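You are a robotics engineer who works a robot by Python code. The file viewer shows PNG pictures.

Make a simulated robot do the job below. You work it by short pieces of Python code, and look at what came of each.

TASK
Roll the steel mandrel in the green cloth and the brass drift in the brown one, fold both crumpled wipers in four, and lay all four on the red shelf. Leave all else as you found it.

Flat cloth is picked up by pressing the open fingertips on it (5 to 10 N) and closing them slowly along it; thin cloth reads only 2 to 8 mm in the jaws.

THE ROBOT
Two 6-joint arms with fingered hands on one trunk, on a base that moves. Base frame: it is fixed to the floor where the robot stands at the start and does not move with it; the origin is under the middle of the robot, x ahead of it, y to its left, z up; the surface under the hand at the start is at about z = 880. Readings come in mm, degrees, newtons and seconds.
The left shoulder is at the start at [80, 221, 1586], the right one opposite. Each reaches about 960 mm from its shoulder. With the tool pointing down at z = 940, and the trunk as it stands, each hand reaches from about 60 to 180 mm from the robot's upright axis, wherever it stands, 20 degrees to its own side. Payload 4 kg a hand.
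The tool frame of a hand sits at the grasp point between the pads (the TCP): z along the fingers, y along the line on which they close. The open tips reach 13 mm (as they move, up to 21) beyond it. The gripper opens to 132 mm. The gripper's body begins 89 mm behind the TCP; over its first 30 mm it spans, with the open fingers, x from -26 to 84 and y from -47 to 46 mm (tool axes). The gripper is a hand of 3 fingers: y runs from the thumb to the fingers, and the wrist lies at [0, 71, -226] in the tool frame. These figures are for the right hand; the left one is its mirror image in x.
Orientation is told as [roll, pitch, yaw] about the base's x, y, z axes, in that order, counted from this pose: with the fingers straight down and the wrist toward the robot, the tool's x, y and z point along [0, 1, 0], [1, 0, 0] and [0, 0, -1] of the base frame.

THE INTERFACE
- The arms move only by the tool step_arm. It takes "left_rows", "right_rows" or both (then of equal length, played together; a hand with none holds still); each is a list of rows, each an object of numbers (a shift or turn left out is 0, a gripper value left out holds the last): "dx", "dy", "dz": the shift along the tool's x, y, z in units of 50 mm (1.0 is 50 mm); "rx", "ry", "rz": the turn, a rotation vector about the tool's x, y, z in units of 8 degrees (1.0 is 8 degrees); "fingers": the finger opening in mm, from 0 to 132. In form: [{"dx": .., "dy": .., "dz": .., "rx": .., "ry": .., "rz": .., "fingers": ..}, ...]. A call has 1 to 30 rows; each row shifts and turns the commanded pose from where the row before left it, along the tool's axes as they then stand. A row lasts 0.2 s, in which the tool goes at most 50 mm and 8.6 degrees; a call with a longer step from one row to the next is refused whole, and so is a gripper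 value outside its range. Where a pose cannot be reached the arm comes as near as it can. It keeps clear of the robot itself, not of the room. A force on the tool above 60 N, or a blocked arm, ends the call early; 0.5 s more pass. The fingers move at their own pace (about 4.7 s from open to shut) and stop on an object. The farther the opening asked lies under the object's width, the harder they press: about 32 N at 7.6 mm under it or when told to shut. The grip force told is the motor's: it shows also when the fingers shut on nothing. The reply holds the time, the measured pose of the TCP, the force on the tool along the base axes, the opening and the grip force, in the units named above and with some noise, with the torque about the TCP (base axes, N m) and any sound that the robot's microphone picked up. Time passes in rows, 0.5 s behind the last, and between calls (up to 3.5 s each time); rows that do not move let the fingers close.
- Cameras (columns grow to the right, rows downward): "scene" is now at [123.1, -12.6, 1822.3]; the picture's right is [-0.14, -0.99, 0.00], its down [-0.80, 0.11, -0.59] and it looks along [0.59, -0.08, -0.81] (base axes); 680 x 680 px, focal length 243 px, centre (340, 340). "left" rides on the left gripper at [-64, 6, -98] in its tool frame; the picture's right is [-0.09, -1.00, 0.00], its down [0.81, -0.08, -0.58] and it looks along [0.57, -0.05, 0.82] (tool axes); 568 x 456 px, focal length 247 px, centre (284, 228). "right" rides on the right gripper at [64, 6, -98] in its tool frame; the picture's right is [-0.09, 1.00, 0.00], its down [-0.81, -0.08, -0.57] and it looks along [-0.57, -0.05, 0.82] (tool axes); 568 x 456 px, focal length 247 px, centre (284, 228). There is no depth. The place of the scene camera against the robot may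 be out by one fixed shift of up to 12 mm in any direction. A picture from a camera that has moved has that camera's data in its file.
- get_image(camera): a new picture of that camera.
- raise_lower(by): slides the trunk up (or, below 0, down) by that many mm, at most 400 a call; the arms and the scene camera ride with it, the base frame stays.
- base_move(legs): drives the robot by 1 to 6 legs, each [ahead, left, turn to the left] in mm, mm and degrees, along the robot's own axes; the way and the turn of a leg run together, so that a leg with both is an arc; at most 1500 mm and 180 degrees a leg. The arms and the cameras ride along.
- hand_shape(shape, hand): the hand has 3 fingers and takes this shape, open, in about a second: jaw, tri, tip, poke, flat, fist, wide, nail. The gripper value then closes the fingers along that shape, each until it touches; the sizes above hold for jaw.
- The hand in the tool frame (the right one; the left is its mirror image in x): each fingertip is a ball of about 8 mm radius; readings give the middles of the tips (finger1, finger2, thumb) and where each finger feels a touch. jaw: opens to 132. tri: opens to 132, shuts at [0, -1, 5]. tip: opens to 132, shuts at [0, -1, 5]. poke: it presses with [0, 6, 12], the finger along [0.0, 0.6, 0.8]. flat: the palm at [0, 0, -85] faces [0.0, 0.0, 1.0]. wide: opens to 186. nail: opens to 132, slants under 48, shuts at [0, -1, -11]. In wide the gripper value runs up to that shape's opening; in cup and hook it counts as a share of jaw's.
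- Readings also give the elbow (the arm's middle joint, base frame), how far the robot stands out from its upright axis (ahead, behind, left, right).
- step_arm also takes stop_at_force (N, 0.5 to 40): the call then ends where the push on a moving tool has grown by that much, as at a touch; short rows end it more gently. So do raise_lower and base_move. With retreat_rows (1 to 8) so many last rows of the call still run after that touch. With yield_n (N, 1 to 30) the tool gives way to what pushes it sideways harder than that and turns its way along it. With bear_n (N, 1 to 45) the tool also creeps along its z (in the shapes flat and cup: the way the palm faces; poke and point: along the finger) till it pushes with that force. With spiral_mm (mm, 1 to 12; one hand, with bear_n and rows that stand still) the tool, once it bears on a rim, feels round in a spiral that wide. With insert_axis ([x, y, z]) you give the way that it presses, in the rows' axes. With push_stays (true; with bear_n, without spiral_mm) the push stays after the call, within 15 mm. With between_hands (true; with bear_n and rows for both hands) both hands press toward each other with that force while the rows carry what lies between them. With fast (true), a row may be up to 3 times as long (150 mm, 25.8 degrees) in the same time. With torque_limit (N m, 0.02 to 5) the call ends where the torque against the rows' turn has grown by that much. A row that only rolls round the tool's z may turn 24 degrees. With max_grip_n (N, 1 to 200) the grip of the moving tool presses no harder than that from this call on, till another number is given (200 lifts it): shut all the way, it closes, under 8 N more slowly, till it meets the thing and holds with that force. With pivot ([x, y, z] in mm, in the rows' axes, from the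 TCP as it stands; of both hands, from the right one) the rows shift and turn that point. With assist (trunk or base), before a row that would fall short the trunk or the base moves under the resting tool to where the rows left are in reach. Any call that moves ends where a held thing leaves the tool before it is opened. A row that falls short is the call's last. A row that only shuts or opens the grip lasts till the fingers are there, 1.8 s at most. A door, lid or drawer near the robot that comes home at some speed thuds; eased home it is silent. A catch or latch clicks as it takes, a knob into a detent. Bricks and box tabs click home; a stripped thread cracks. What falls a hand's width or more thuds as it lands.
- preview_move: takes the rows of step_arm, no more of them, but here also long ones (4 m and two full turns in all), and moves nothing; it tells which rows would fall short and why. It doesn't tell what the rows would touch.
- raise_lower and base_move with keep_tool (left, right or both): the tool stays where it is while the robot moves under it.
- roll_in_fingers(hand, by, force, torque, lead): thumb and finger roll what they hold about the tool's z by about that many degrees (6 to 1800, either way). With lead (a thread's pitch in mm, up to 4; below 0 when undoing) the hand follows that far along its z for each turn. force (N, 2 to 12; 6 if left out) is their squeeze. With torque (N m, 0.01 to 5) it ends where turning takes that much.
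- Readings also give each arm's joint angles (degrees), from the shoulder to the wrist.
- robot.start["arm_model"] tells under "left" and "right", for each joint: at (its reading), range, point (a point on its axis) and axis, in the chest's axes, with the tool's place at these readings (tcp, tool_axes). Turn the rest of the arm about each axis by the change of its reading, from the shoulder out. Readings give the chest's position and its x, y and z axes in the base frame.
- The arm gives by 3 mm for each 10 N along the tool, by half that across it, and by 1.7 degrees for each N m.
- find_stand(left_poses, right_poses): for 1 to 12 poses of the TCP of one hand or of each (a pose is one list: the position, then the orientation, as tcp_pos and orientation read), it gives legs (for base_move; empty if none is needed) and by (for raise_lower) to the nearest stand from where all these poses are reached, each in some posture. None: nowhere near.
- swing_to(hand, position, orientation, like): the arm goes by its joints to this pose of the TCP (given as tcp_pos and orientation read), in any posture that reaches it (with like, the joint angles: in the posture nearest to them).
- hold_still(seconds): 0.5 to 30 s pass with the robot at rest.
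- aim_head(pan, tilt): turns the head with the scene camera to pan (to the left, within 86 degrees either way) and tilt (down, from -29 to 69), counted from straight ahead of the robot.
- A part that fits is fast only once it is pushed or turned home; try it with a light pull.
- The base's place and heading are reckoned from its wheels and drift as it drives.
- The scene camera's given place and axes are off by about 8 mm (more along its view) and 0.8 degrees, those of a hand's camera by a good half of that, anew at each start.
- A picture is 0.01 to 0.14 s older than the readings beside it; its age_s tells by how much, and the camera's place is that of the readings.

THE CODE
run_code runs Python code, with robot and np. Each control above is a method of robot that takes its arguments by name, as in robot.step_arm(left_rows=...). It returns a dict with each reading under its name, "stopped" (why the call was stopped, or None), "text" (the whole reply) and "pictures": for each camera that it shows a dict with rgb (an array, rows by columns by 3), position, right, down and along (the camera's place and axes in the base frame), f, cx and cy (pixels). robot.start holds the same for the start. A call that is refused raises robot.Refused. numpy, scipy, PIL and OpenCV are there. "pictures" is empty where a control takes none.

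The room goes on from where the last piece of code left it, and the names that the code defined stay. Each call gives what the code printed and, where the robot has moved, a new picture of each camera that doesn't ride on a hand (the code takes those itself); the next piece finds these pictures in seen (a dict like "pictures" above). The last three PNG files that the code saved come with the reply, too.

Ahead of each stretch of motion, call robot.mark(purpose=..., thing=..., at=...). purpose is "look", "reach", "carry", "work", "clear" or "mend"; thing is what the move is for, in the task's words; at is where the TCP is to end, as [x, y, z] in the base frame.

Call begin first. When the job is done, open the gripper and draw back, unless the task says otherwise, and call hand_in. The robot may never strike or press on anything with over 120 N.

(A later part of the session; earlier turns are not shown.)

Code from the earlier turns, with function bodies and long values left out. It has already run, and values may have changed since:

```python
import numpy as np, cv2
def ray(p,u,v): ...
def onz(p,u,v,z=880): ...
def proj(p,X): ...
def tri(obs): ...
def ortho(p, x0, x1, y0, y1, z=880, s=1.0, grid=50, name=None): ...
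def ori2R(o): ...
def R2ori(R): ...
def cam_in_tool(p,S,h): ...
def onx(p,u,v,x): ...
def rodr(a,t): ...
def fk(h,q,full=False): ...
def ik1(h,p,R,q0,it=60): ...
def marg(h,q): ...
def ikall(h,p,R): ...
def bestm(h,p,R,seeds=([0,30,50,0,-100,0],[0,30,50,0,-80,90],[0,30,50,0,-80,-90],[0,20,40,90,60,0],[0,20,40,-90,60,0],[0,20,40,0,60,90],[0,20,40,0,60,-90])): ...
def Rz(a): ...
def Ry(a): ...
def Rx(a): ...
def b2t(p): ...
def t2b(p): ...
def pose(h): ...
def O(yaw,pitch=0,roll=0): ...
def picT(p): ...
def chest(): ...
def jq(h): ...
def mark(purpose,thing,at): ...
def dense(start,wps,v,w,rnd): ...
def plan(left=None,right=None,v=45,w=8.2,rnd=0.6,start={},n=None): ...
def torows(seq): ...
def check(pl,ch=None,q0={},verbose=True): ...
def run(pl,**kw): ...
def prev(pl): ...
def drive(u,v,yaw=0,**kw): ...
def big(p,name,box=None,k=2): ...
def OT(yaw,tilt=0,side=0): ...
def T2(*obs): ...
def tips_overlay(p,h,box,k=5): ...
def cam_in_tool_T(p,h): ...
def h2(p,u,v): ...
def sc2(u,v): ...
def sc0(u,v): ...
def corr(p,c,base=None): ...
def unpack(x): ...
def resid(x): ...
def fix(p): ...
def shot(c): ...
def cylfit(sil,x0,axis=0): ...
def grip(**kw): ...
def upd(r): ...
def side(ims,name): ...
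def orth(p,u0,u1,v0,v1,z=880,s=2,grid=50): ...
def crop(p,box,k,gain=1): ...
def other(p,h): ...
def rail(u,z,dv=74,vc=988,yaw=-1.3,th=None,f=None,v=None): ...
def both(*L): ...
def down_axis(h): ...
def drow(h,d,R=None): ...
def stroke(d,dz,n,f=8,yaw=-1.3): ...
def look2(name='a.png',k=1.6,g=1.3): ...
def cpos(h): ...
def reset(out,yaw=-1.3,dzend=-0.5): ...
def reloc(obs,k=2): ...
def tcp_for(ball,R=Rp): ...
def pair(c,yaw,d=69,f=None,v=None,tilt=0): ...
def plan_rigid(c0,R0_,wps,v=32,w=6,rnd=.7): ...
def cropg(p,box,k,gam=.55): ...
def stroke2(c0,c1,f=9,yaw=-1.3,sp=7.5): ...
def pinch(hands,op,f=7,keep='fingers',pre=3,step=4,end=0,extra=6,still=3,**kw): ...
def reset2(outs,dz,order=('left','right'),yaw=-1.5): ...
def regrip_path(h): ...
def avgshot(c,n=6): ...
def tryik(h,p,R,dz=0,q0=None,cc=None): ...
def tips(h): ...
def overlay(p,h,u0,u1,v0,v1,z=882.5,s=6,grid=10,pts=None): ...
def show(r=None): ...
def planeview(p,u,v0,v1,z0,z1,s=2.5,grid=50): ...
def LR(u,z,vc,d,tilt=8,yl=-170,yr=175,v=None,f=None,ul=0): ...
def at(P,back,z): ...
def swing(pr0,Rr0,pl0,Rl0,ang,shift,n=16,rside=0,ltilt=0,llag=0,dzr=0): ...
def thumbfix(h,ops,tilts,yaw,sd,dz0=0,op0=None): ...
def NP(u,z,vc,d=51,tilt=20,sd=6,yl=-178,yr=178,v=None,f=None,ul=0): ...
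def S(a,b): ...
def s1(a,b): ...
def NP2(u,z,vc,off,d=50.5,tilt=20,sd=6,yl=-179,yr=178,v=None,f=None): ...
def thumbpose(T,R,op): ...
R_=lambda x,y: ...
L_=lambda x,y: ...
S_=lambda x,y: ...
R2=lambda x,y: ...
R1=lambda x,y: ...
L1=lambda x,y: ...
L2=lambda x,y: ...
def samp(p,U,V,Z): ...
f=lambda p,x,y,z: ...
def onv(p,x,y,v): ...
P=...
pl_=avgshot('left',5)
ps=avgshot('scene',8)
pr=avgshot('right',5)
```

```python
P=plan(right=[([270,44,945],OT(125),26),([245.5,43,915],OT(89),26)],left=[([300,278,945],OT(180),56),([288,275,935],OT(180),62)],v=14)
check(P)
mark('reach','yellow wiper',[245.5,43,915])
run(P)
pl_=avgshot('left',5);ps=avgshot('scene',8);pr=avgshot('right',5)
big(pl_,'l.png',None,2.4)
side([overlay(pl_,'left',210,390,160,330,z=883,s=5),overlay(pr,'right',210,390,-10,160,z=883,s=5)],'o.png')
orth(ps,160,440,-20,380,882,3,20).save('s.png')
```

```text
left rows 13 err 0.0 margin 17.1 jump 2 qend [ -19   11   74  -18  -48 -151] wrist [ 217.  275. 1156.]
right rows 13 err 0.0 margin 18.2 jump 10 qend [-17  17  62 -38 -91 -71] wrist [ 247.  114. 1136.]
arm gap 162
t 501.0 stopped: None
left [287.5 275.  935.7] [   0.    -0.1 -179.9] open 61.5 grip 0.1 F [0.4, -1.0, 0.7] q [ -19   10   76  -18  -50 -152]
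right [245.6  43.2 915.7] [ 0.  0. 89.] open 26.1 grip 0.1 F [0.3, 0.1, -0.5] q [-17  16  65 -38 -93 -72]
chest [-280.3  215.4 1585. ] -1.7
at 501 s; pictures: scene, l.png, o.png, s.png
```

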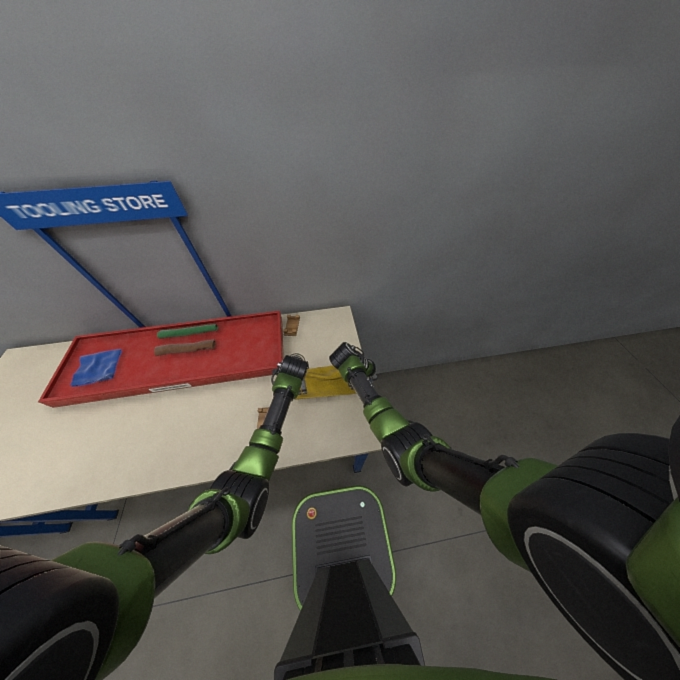

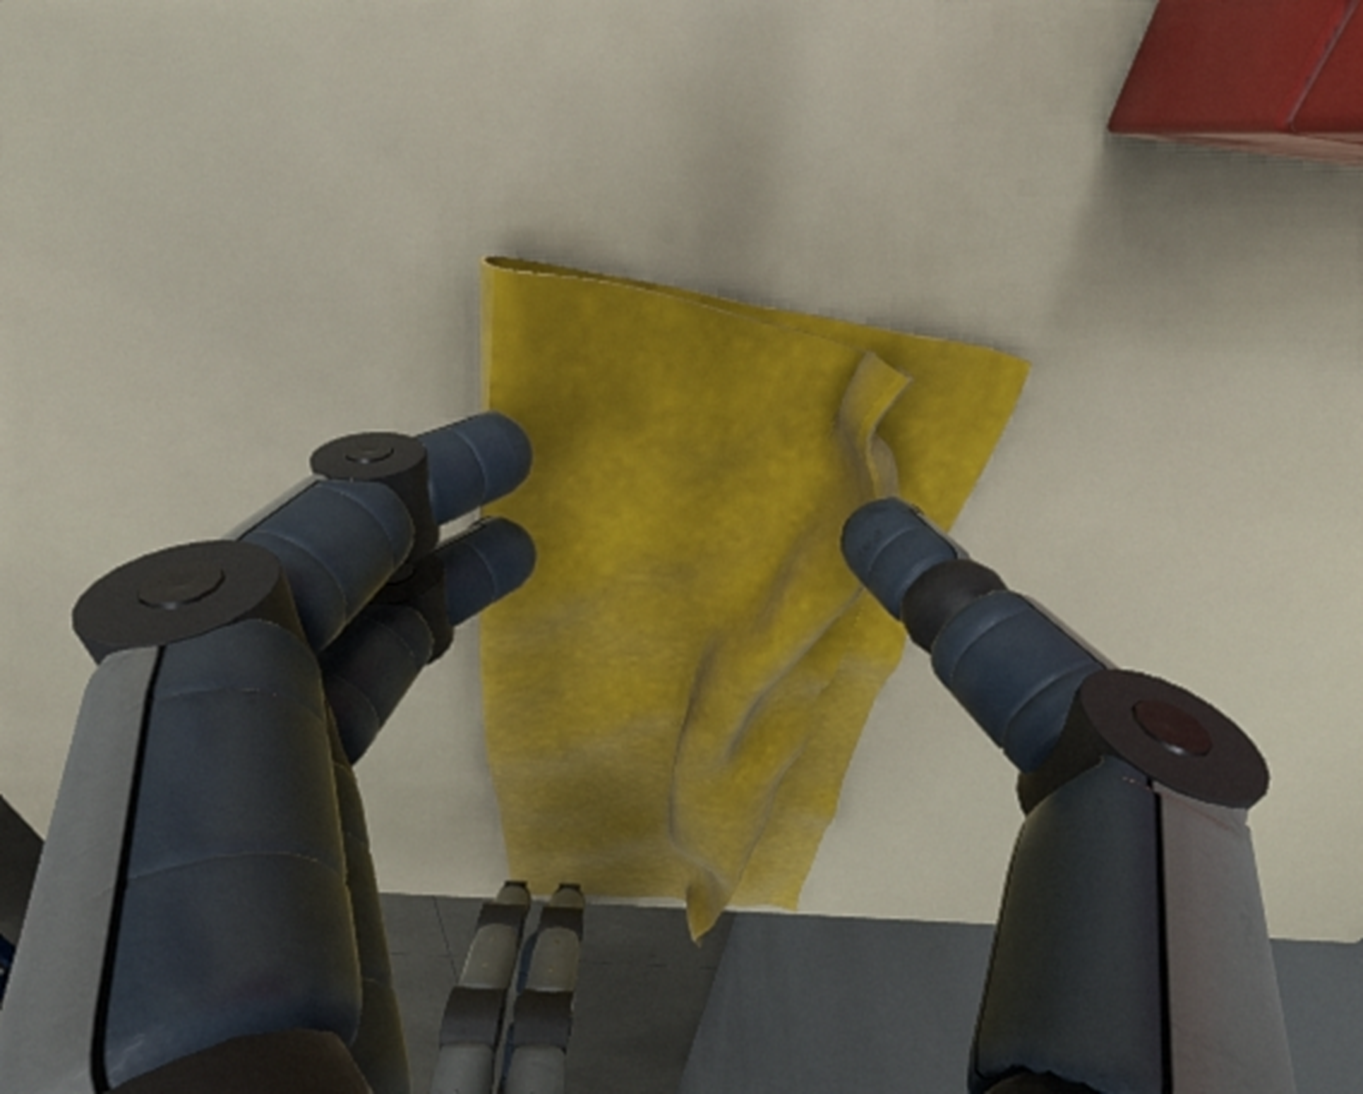

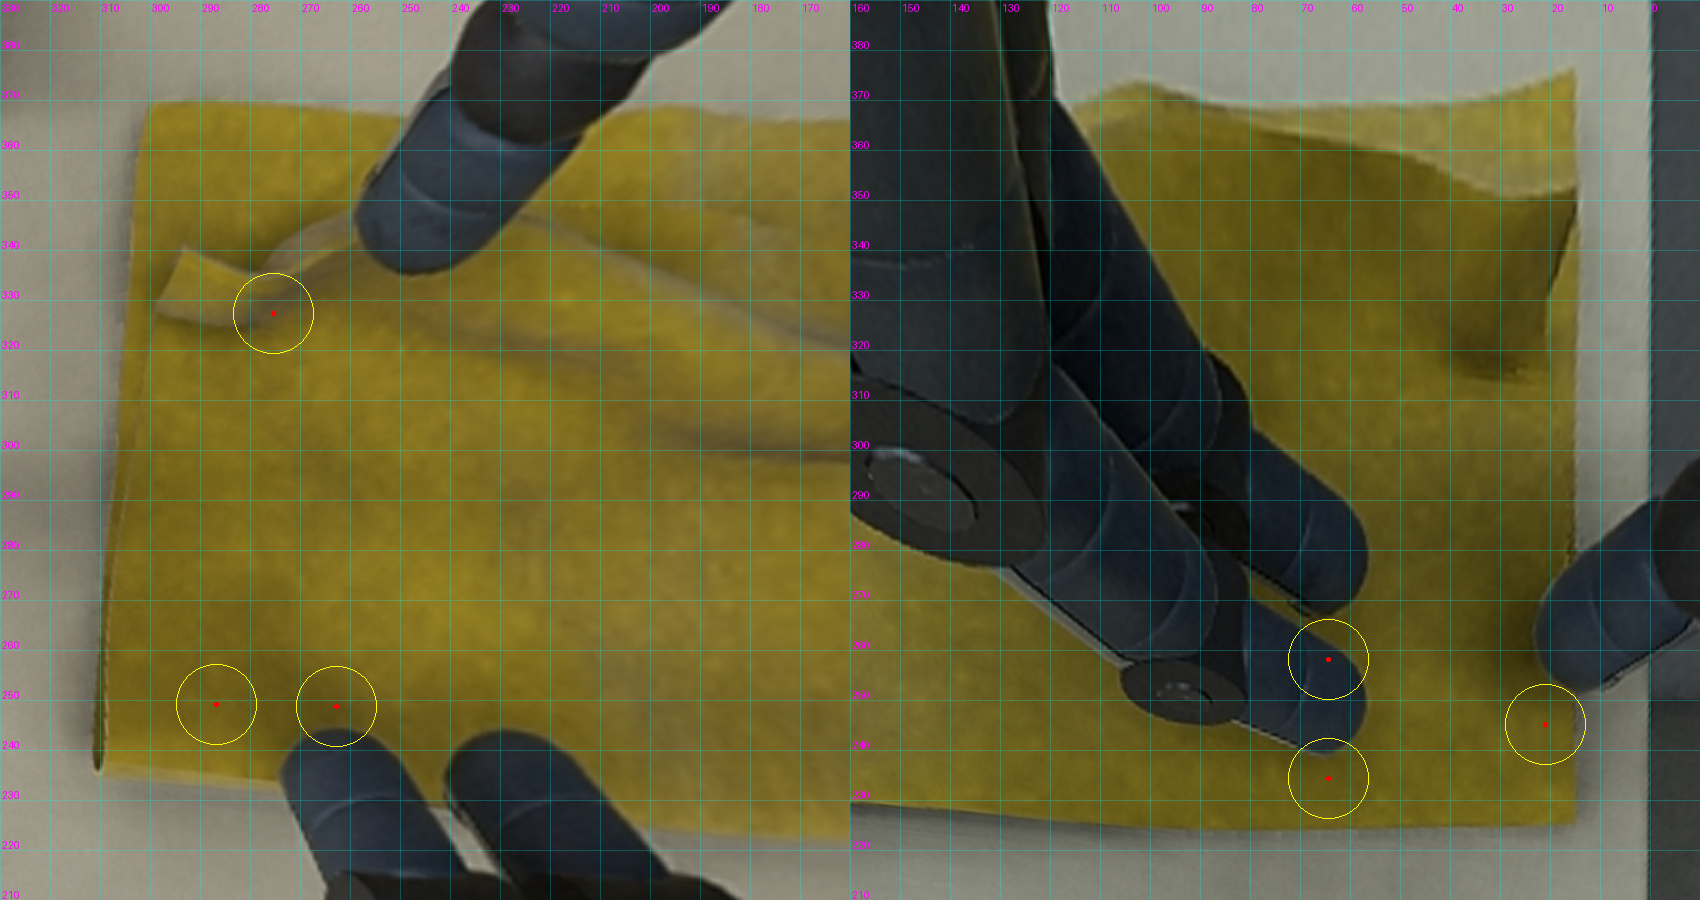

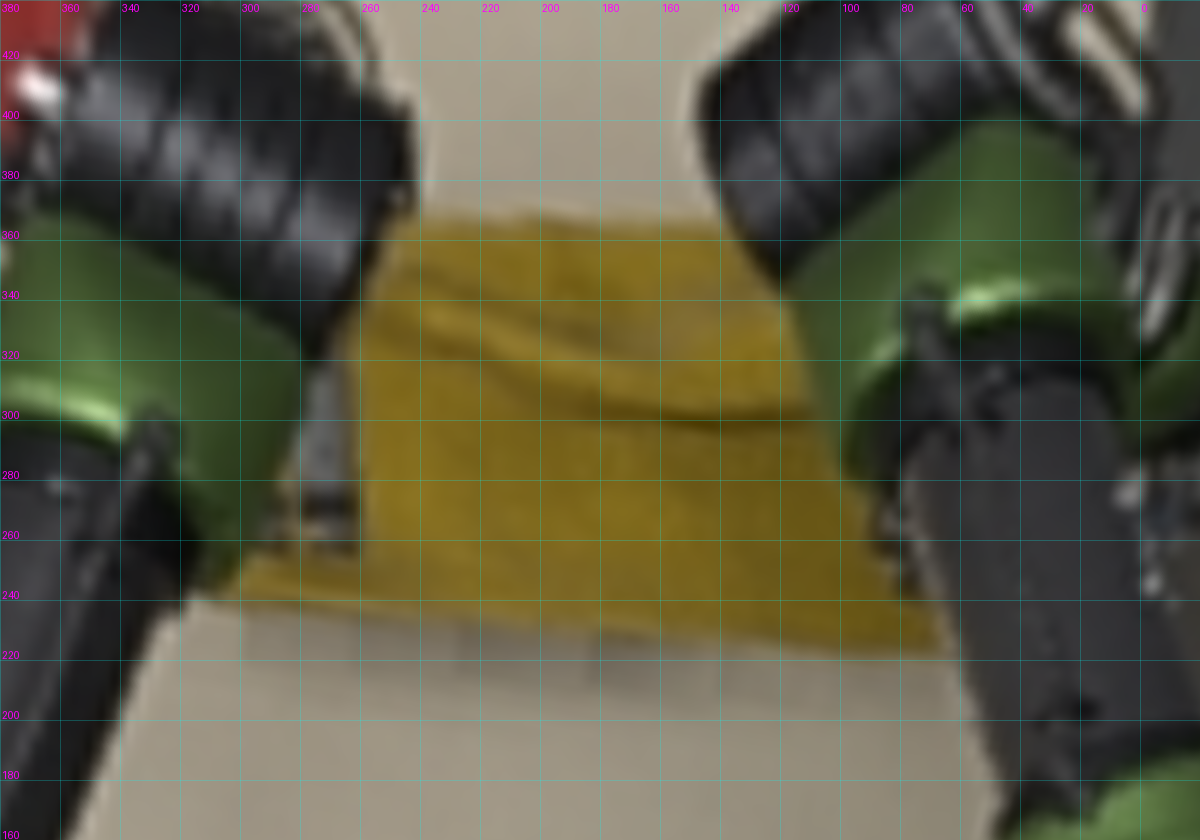

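```python
mark('work','yellow wiper',[243,57,893])
P=plan(right=[([243,42.5,899.5],OT(89),26)],v=9);run(P)
pinch(['right'],26,f=8,pre=3,still=6,step=3.3)
pl_=avgshot('left',5);pr=avgshot('right',5)
big(pl_,'l.png',None,2.4);big(pr,'r.png',None,2.4)
```

```text
t 502.6 stopped: None
left [287.6 275.  935.7] [   0.    -0.1 -179.9] open 61.5 grip 0.1 F [0.4, -0.9, 0.7] q [ -19   10   76  -18  -50 -152]
right [242.8  42.6 899.4] [ 0.   0.  89.1] open 26.1 grip 0.0 F [0.2, -0.3, 0.1] q [-17  16  61 -38 -90 -70]
chest [-280.2  215.5 1585. ] -1.7
t 506.7 stopped: None
left [287.3 275.  935.9] [   0.     0.  -179.9] open 61.5 grip 0.0 F [0.3, -0.5, 0.6] q [ -19   10   76  -18  -50 -152]
right [244.2  60.5 892.2] [-0.2  0.1 89. ] open 12.3 grip 32.0 F [0.2, -2.0, 8.2] q [-19  18  58 -38 -90 -67]
chest [-281.3  215.6 1585.1] -1.7
right tips [[11.7, 6.7, 2.1], [-11.7, 7.7, 2.4], [-0.2, -4.0, -1.5]] touch None
at 507 s; pictures: scene, l.png, r.png
```

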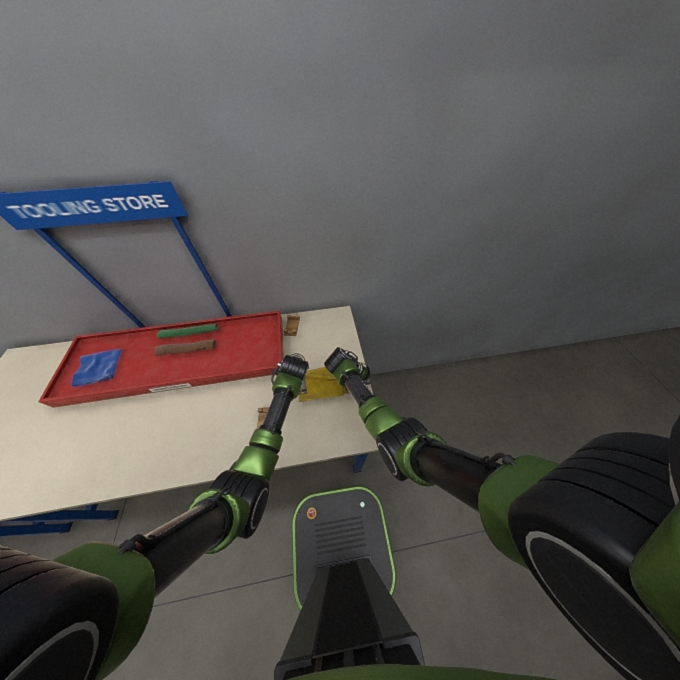

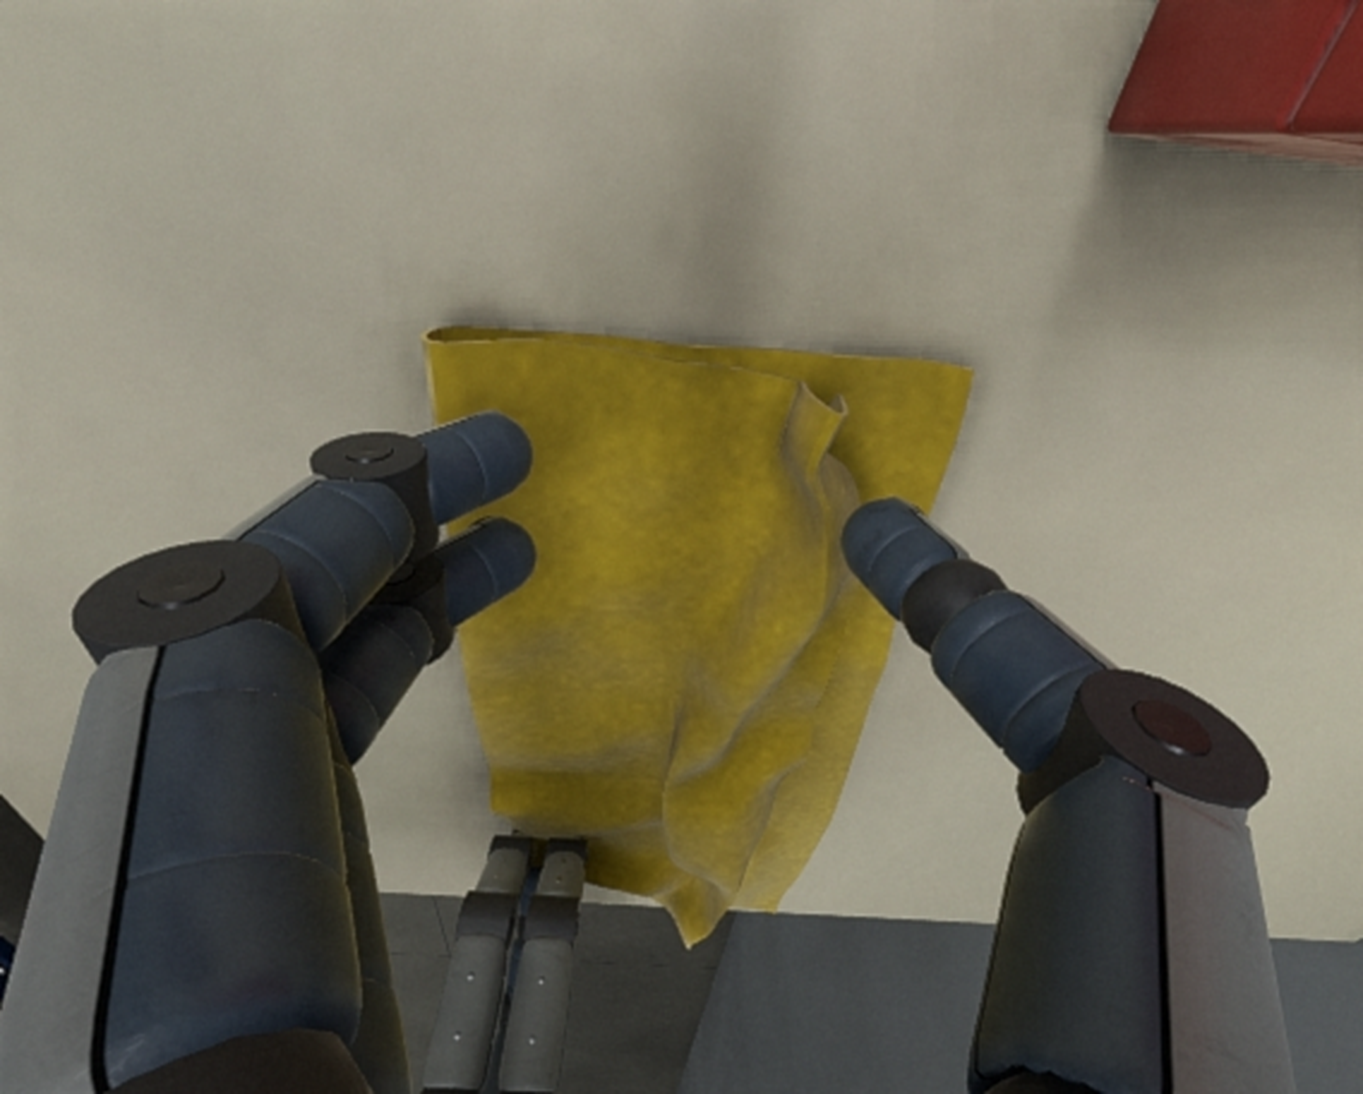

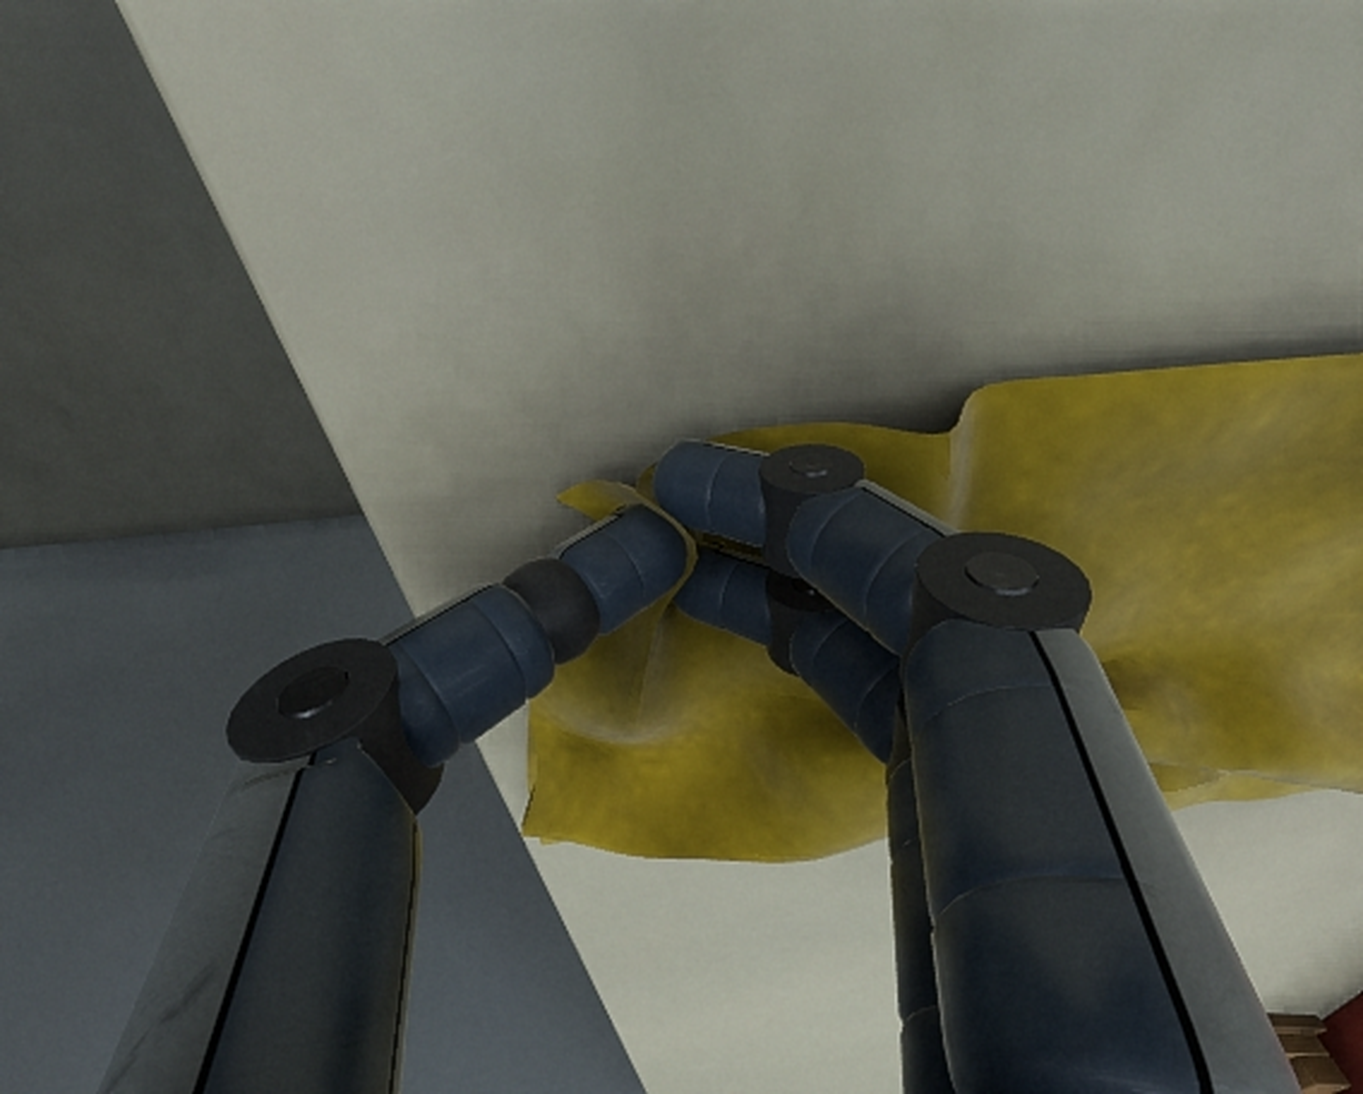

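```python
pl_=avgshot('left',10);ps=avgshot('scene',10)
side([orth(pl_,200,380,0,320,884,5,10)],'o.png')
orth(ps,200,380,0,320,884,5,10).save('s.png')
crop(pl_,(250,130,420,410),6,1.5).save('l.png')
```

```text
at 507 s; pictures: o.png, s.png, l.png
```

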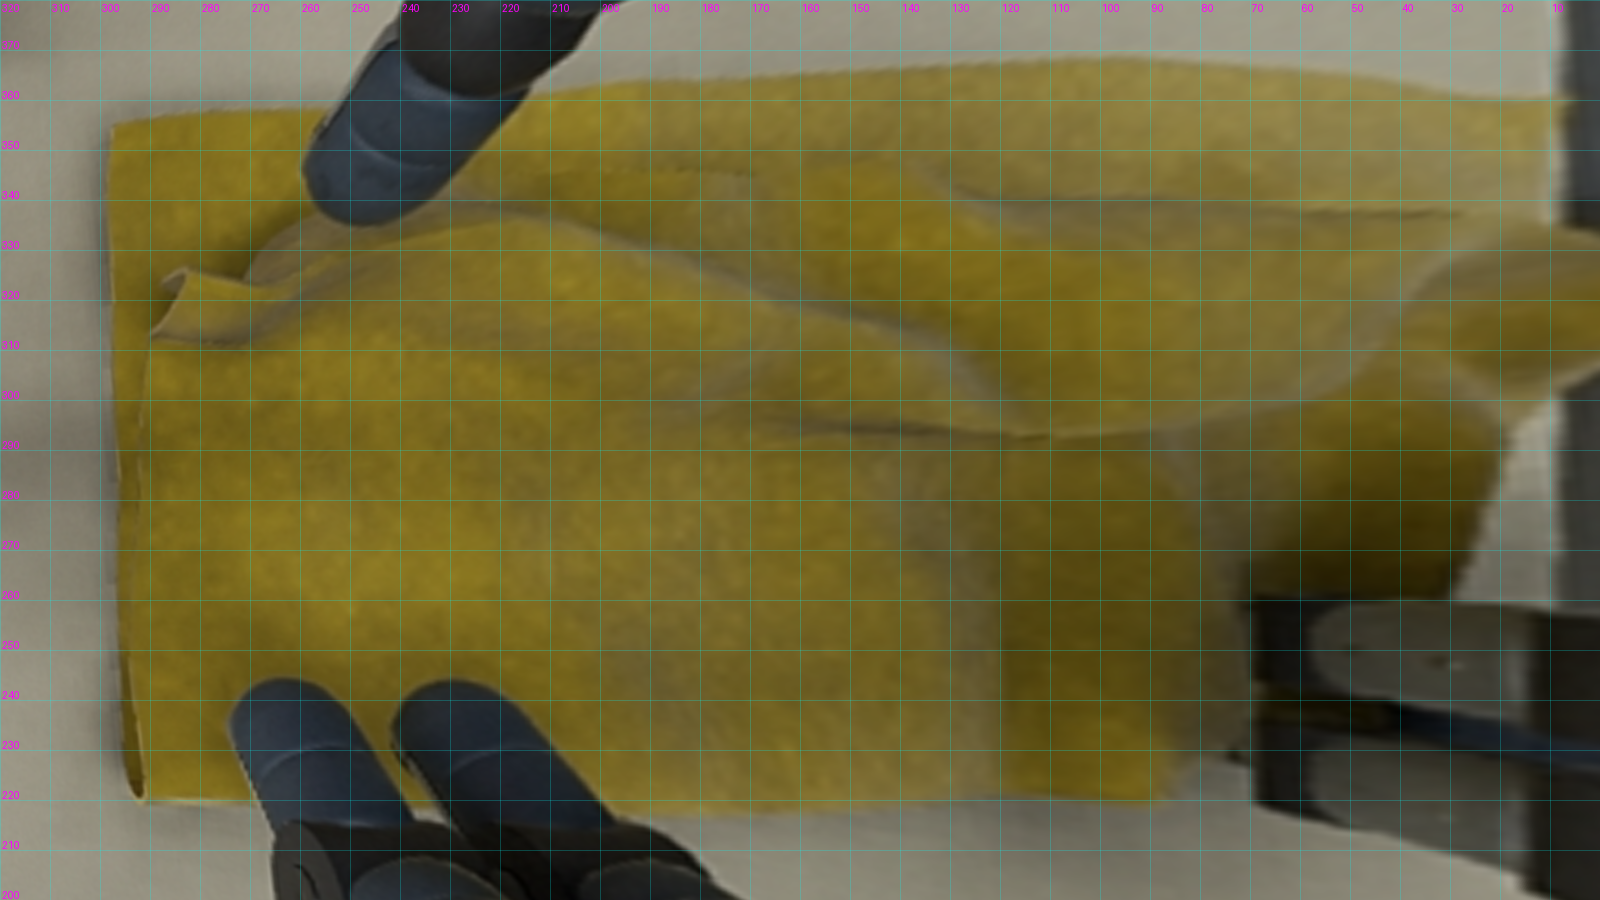

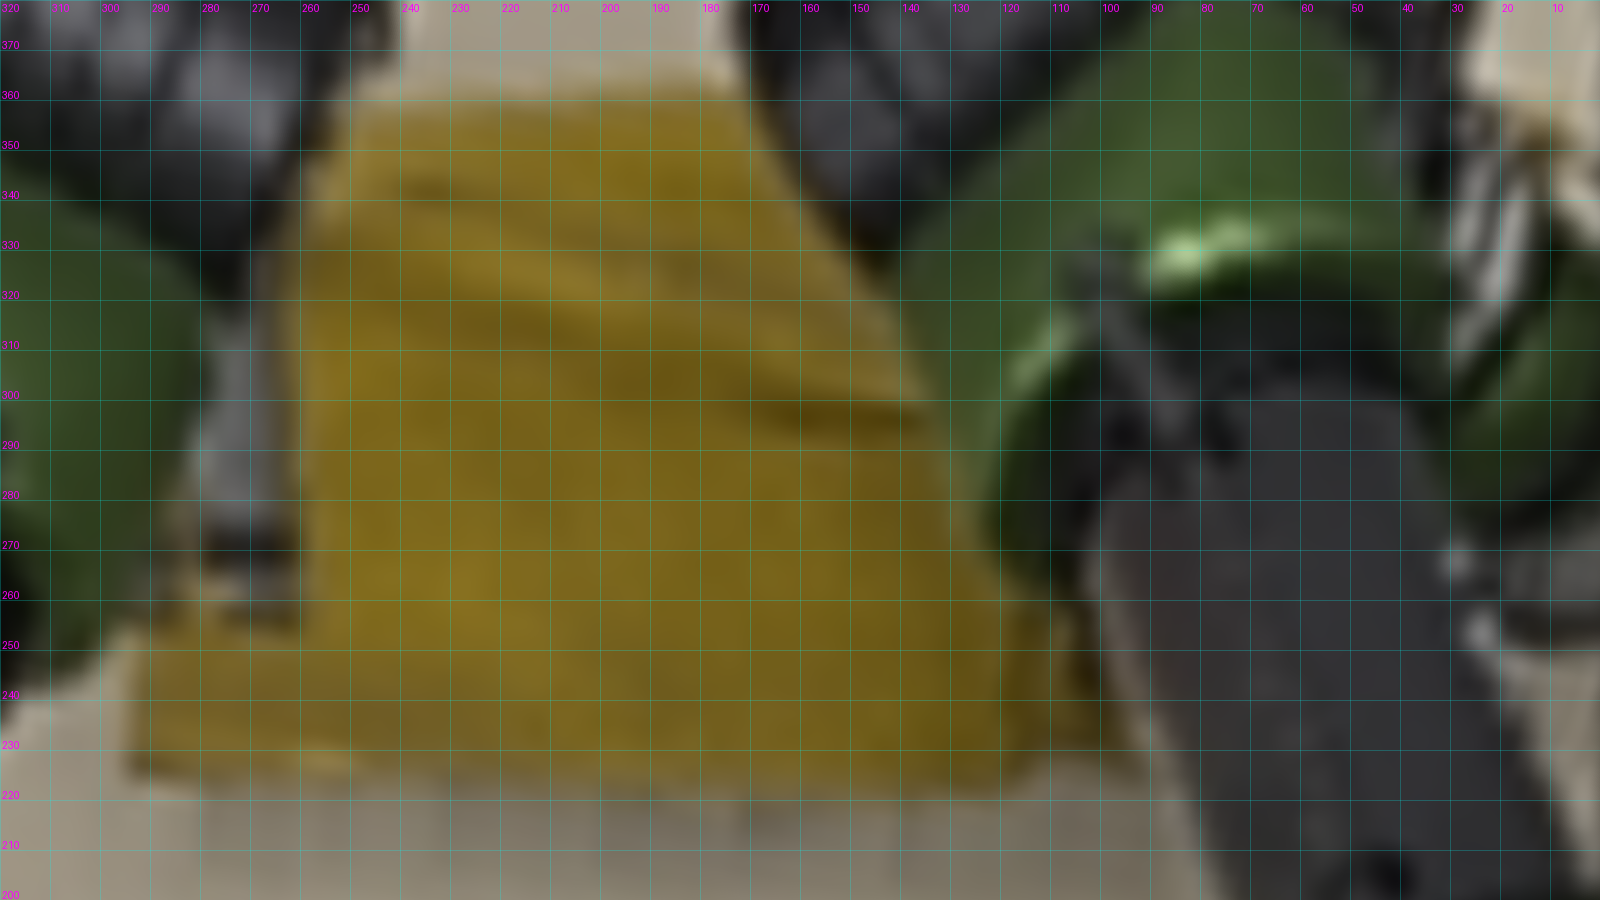

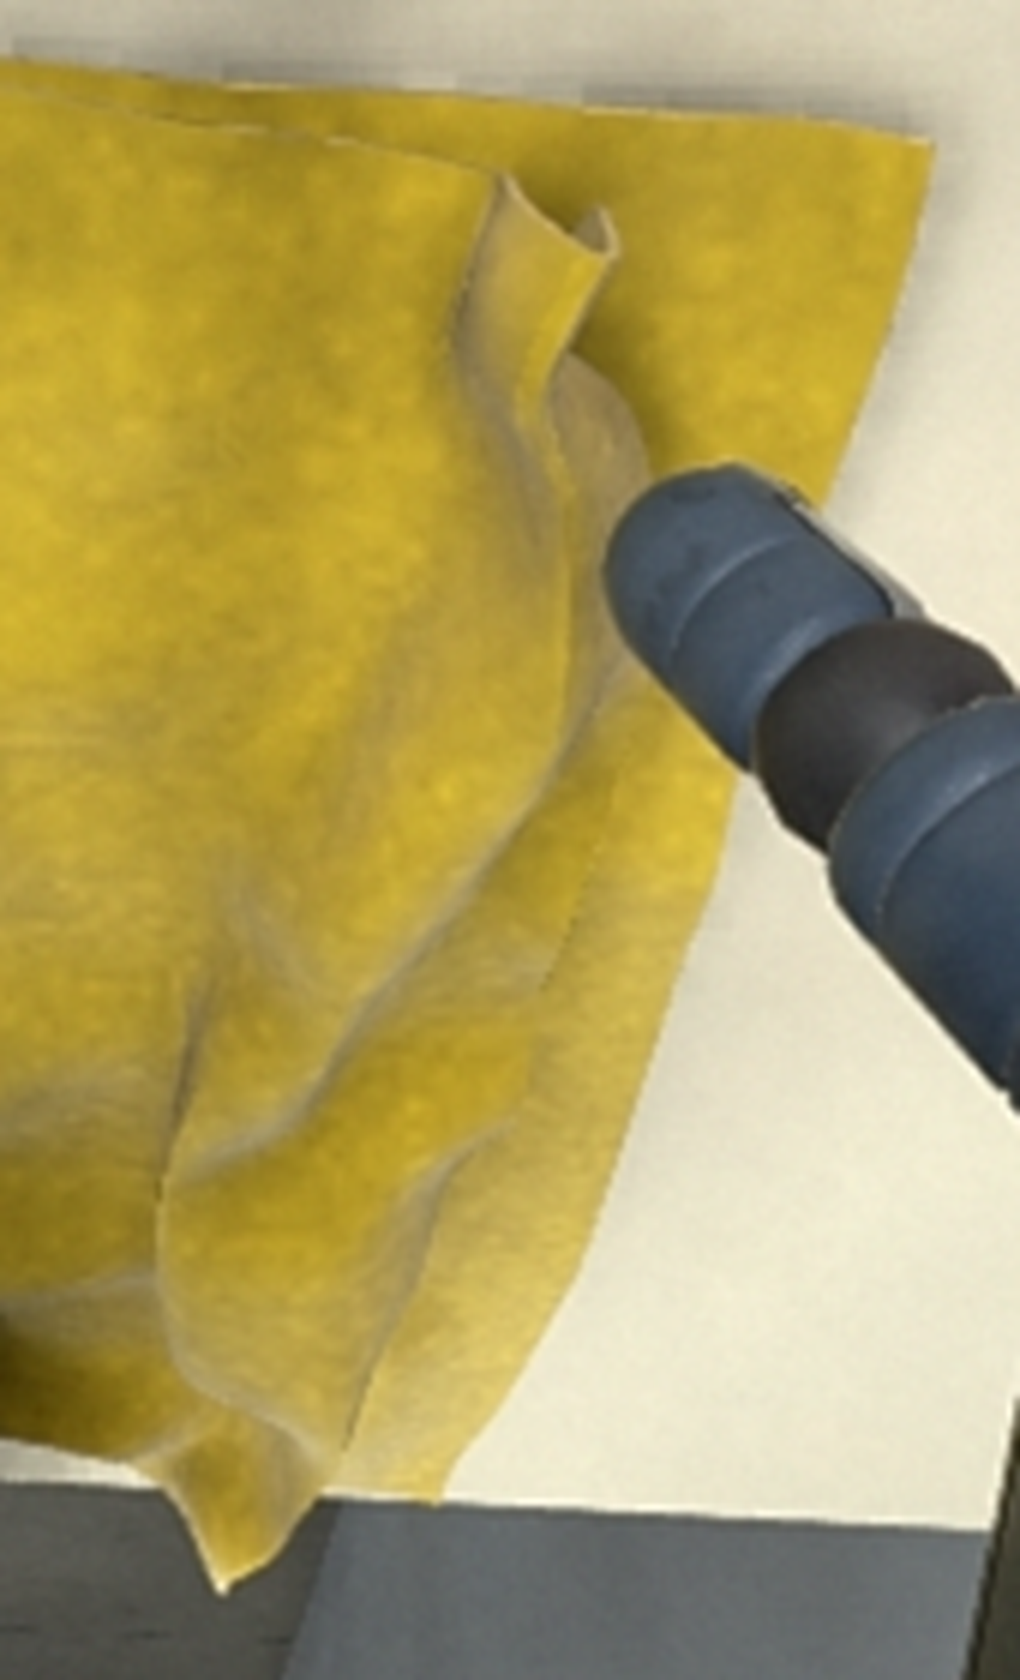

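```python
Rl=OT(181,-1.8,-10);Tt=np.array([337,200,0.])
def tp(T,op,z): 
    p=thumbpose(T,Rl,op);p[2]=z;return p
P=plan(left=[(tp(Tt,55,930)+[0,18,0],Rl,55),(tp(Tt,55,899),Rl,55,10)],right=[([244,51,897],OT(89,0,6),None)],v=16)
check(P)
mark('work','yellow wiper',tp(Tt,55,896))
run(P)
pl_=avgshot('left',5)
print(np.round(tips('left'),1))
side([overlay(pl_,'left',240,380,140,310,z=884,s=6),crop(pl_,(200,130,460,340),3.4,1.4)],'o.png')
```

```text
left rows 11 err 0.0 margin 20.6 jump 3 qend [ -22   19   56  -13  -37 -144] wrist [ 238.  238. 1119.]
right rows 11 err 0.0 margin 26.5 jump 3 qend [-15  17  60 -33 -87 -71] wrist [ 245.   98. 1124.]
arm gap 135
t 509.3 stopped: None
left [301.8 200.8 899.3] [   9.7   -2.1 -179.3] open 55.2 grip 0.1 F [0.1, -0.2, 0.7] q [ -23   18   59  -13  -39 -144]
right [243.4  51.6 893.4] [ 0.2 -5.9 89. ] open 10.8 grip 31.8 F [0.0, 0.9, 0.9] q [-15  16  62 -33 -88 -72]
chest [-280.1  215.3 1585. ] -1.7
[[265.5 211.2 894.2]
 [266.4 188.  897.9]
 [337.5 200.6 894.1]]
at 509 s; pictures: scene, o.png
```

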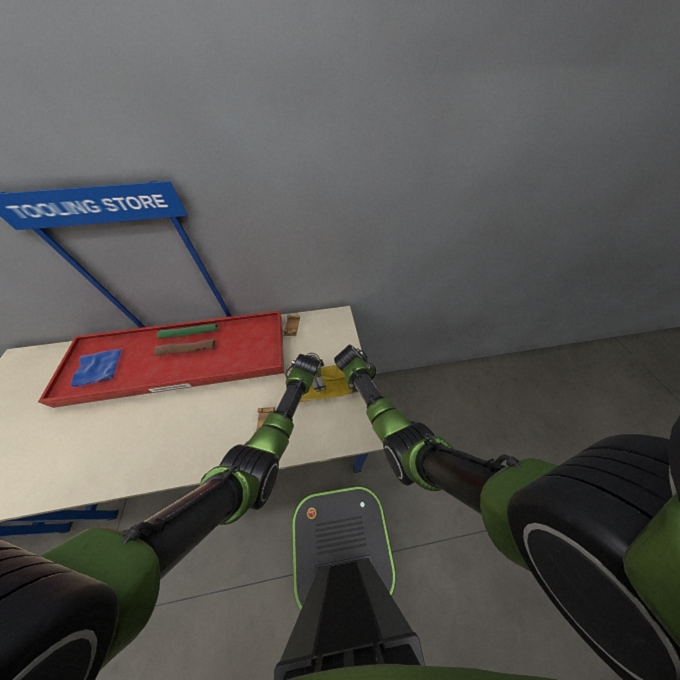

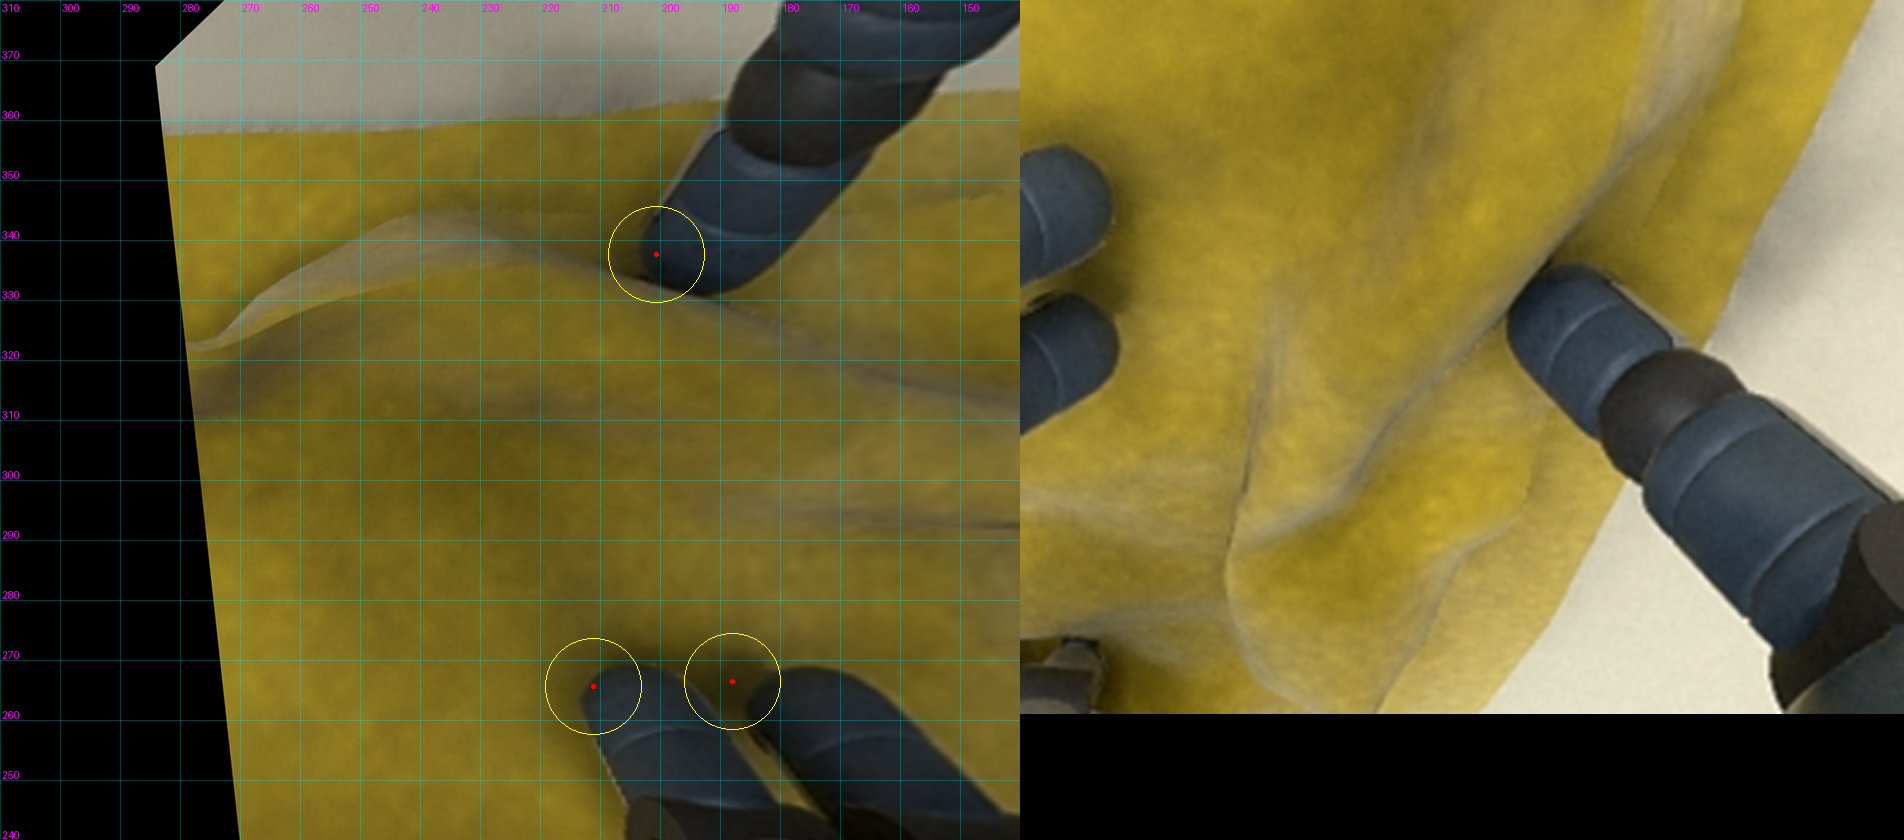

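```python
rows=[{'dz':.045}]*2+[{}]*4+[{'dy':-2/50,'fingers':55+4*(i+1)} for i in range(4)]+[{}]
r=robot.step_arm(left_rows=rows,bear_n=5);show(r)
pl_=avgshot('left',4);a=crop(pl_,(150,40,500,360),2.6,1.4)
p,R=pose('left')
P=plan(left=[(p+[0,0,22],R,71,10),([292,250,935],OT(180,0,-4),62)],v=16);run(P)
pl_=avgshot('left',6)
side([a,crop(pl_,(150,40,500,420),2.6,1.4)],'l.png')
overlay(pl_,'left',200,380,0,320,z=884,s=5).save('o.png')
```

```text
t 512.2 stopped: None
left [309.2 199.7 895.6] [   9.7   -2.  -179.3] open 49.3 grip 5.1 F [-0.2, -0.9, 3.3] q [ -22   20   56  -13  -38 -144]
right [243.   51.5 893.4] [ 0.2 -5.9 89. ] open 10.7 grip 31.7 F [-0.3, 0.4, 1.0] q [-15  16  62 -33 -88 -72]
chest [-280.5  215.4 1585. ] -1.7
t 515.4 stopped: None
left [292.2 250.3 934.1] [   4.3    0.  -179.8] open 62.1 grip 0.0 F [0.0, -1.8, 1.1] q [ -20   11   74  -15  -47 -150]
right [243.2  51.6 893.4] [ 0.2 -5.9 89. ] open 10.7 grip 31.9 F [-0.5, 0.4, 1.1] q [-15  16  62 -33 -88 -72]
chest [-280.4  215.5 1585. ] -1.7
at 515 s; pictures: scene, l.png, o.png
```

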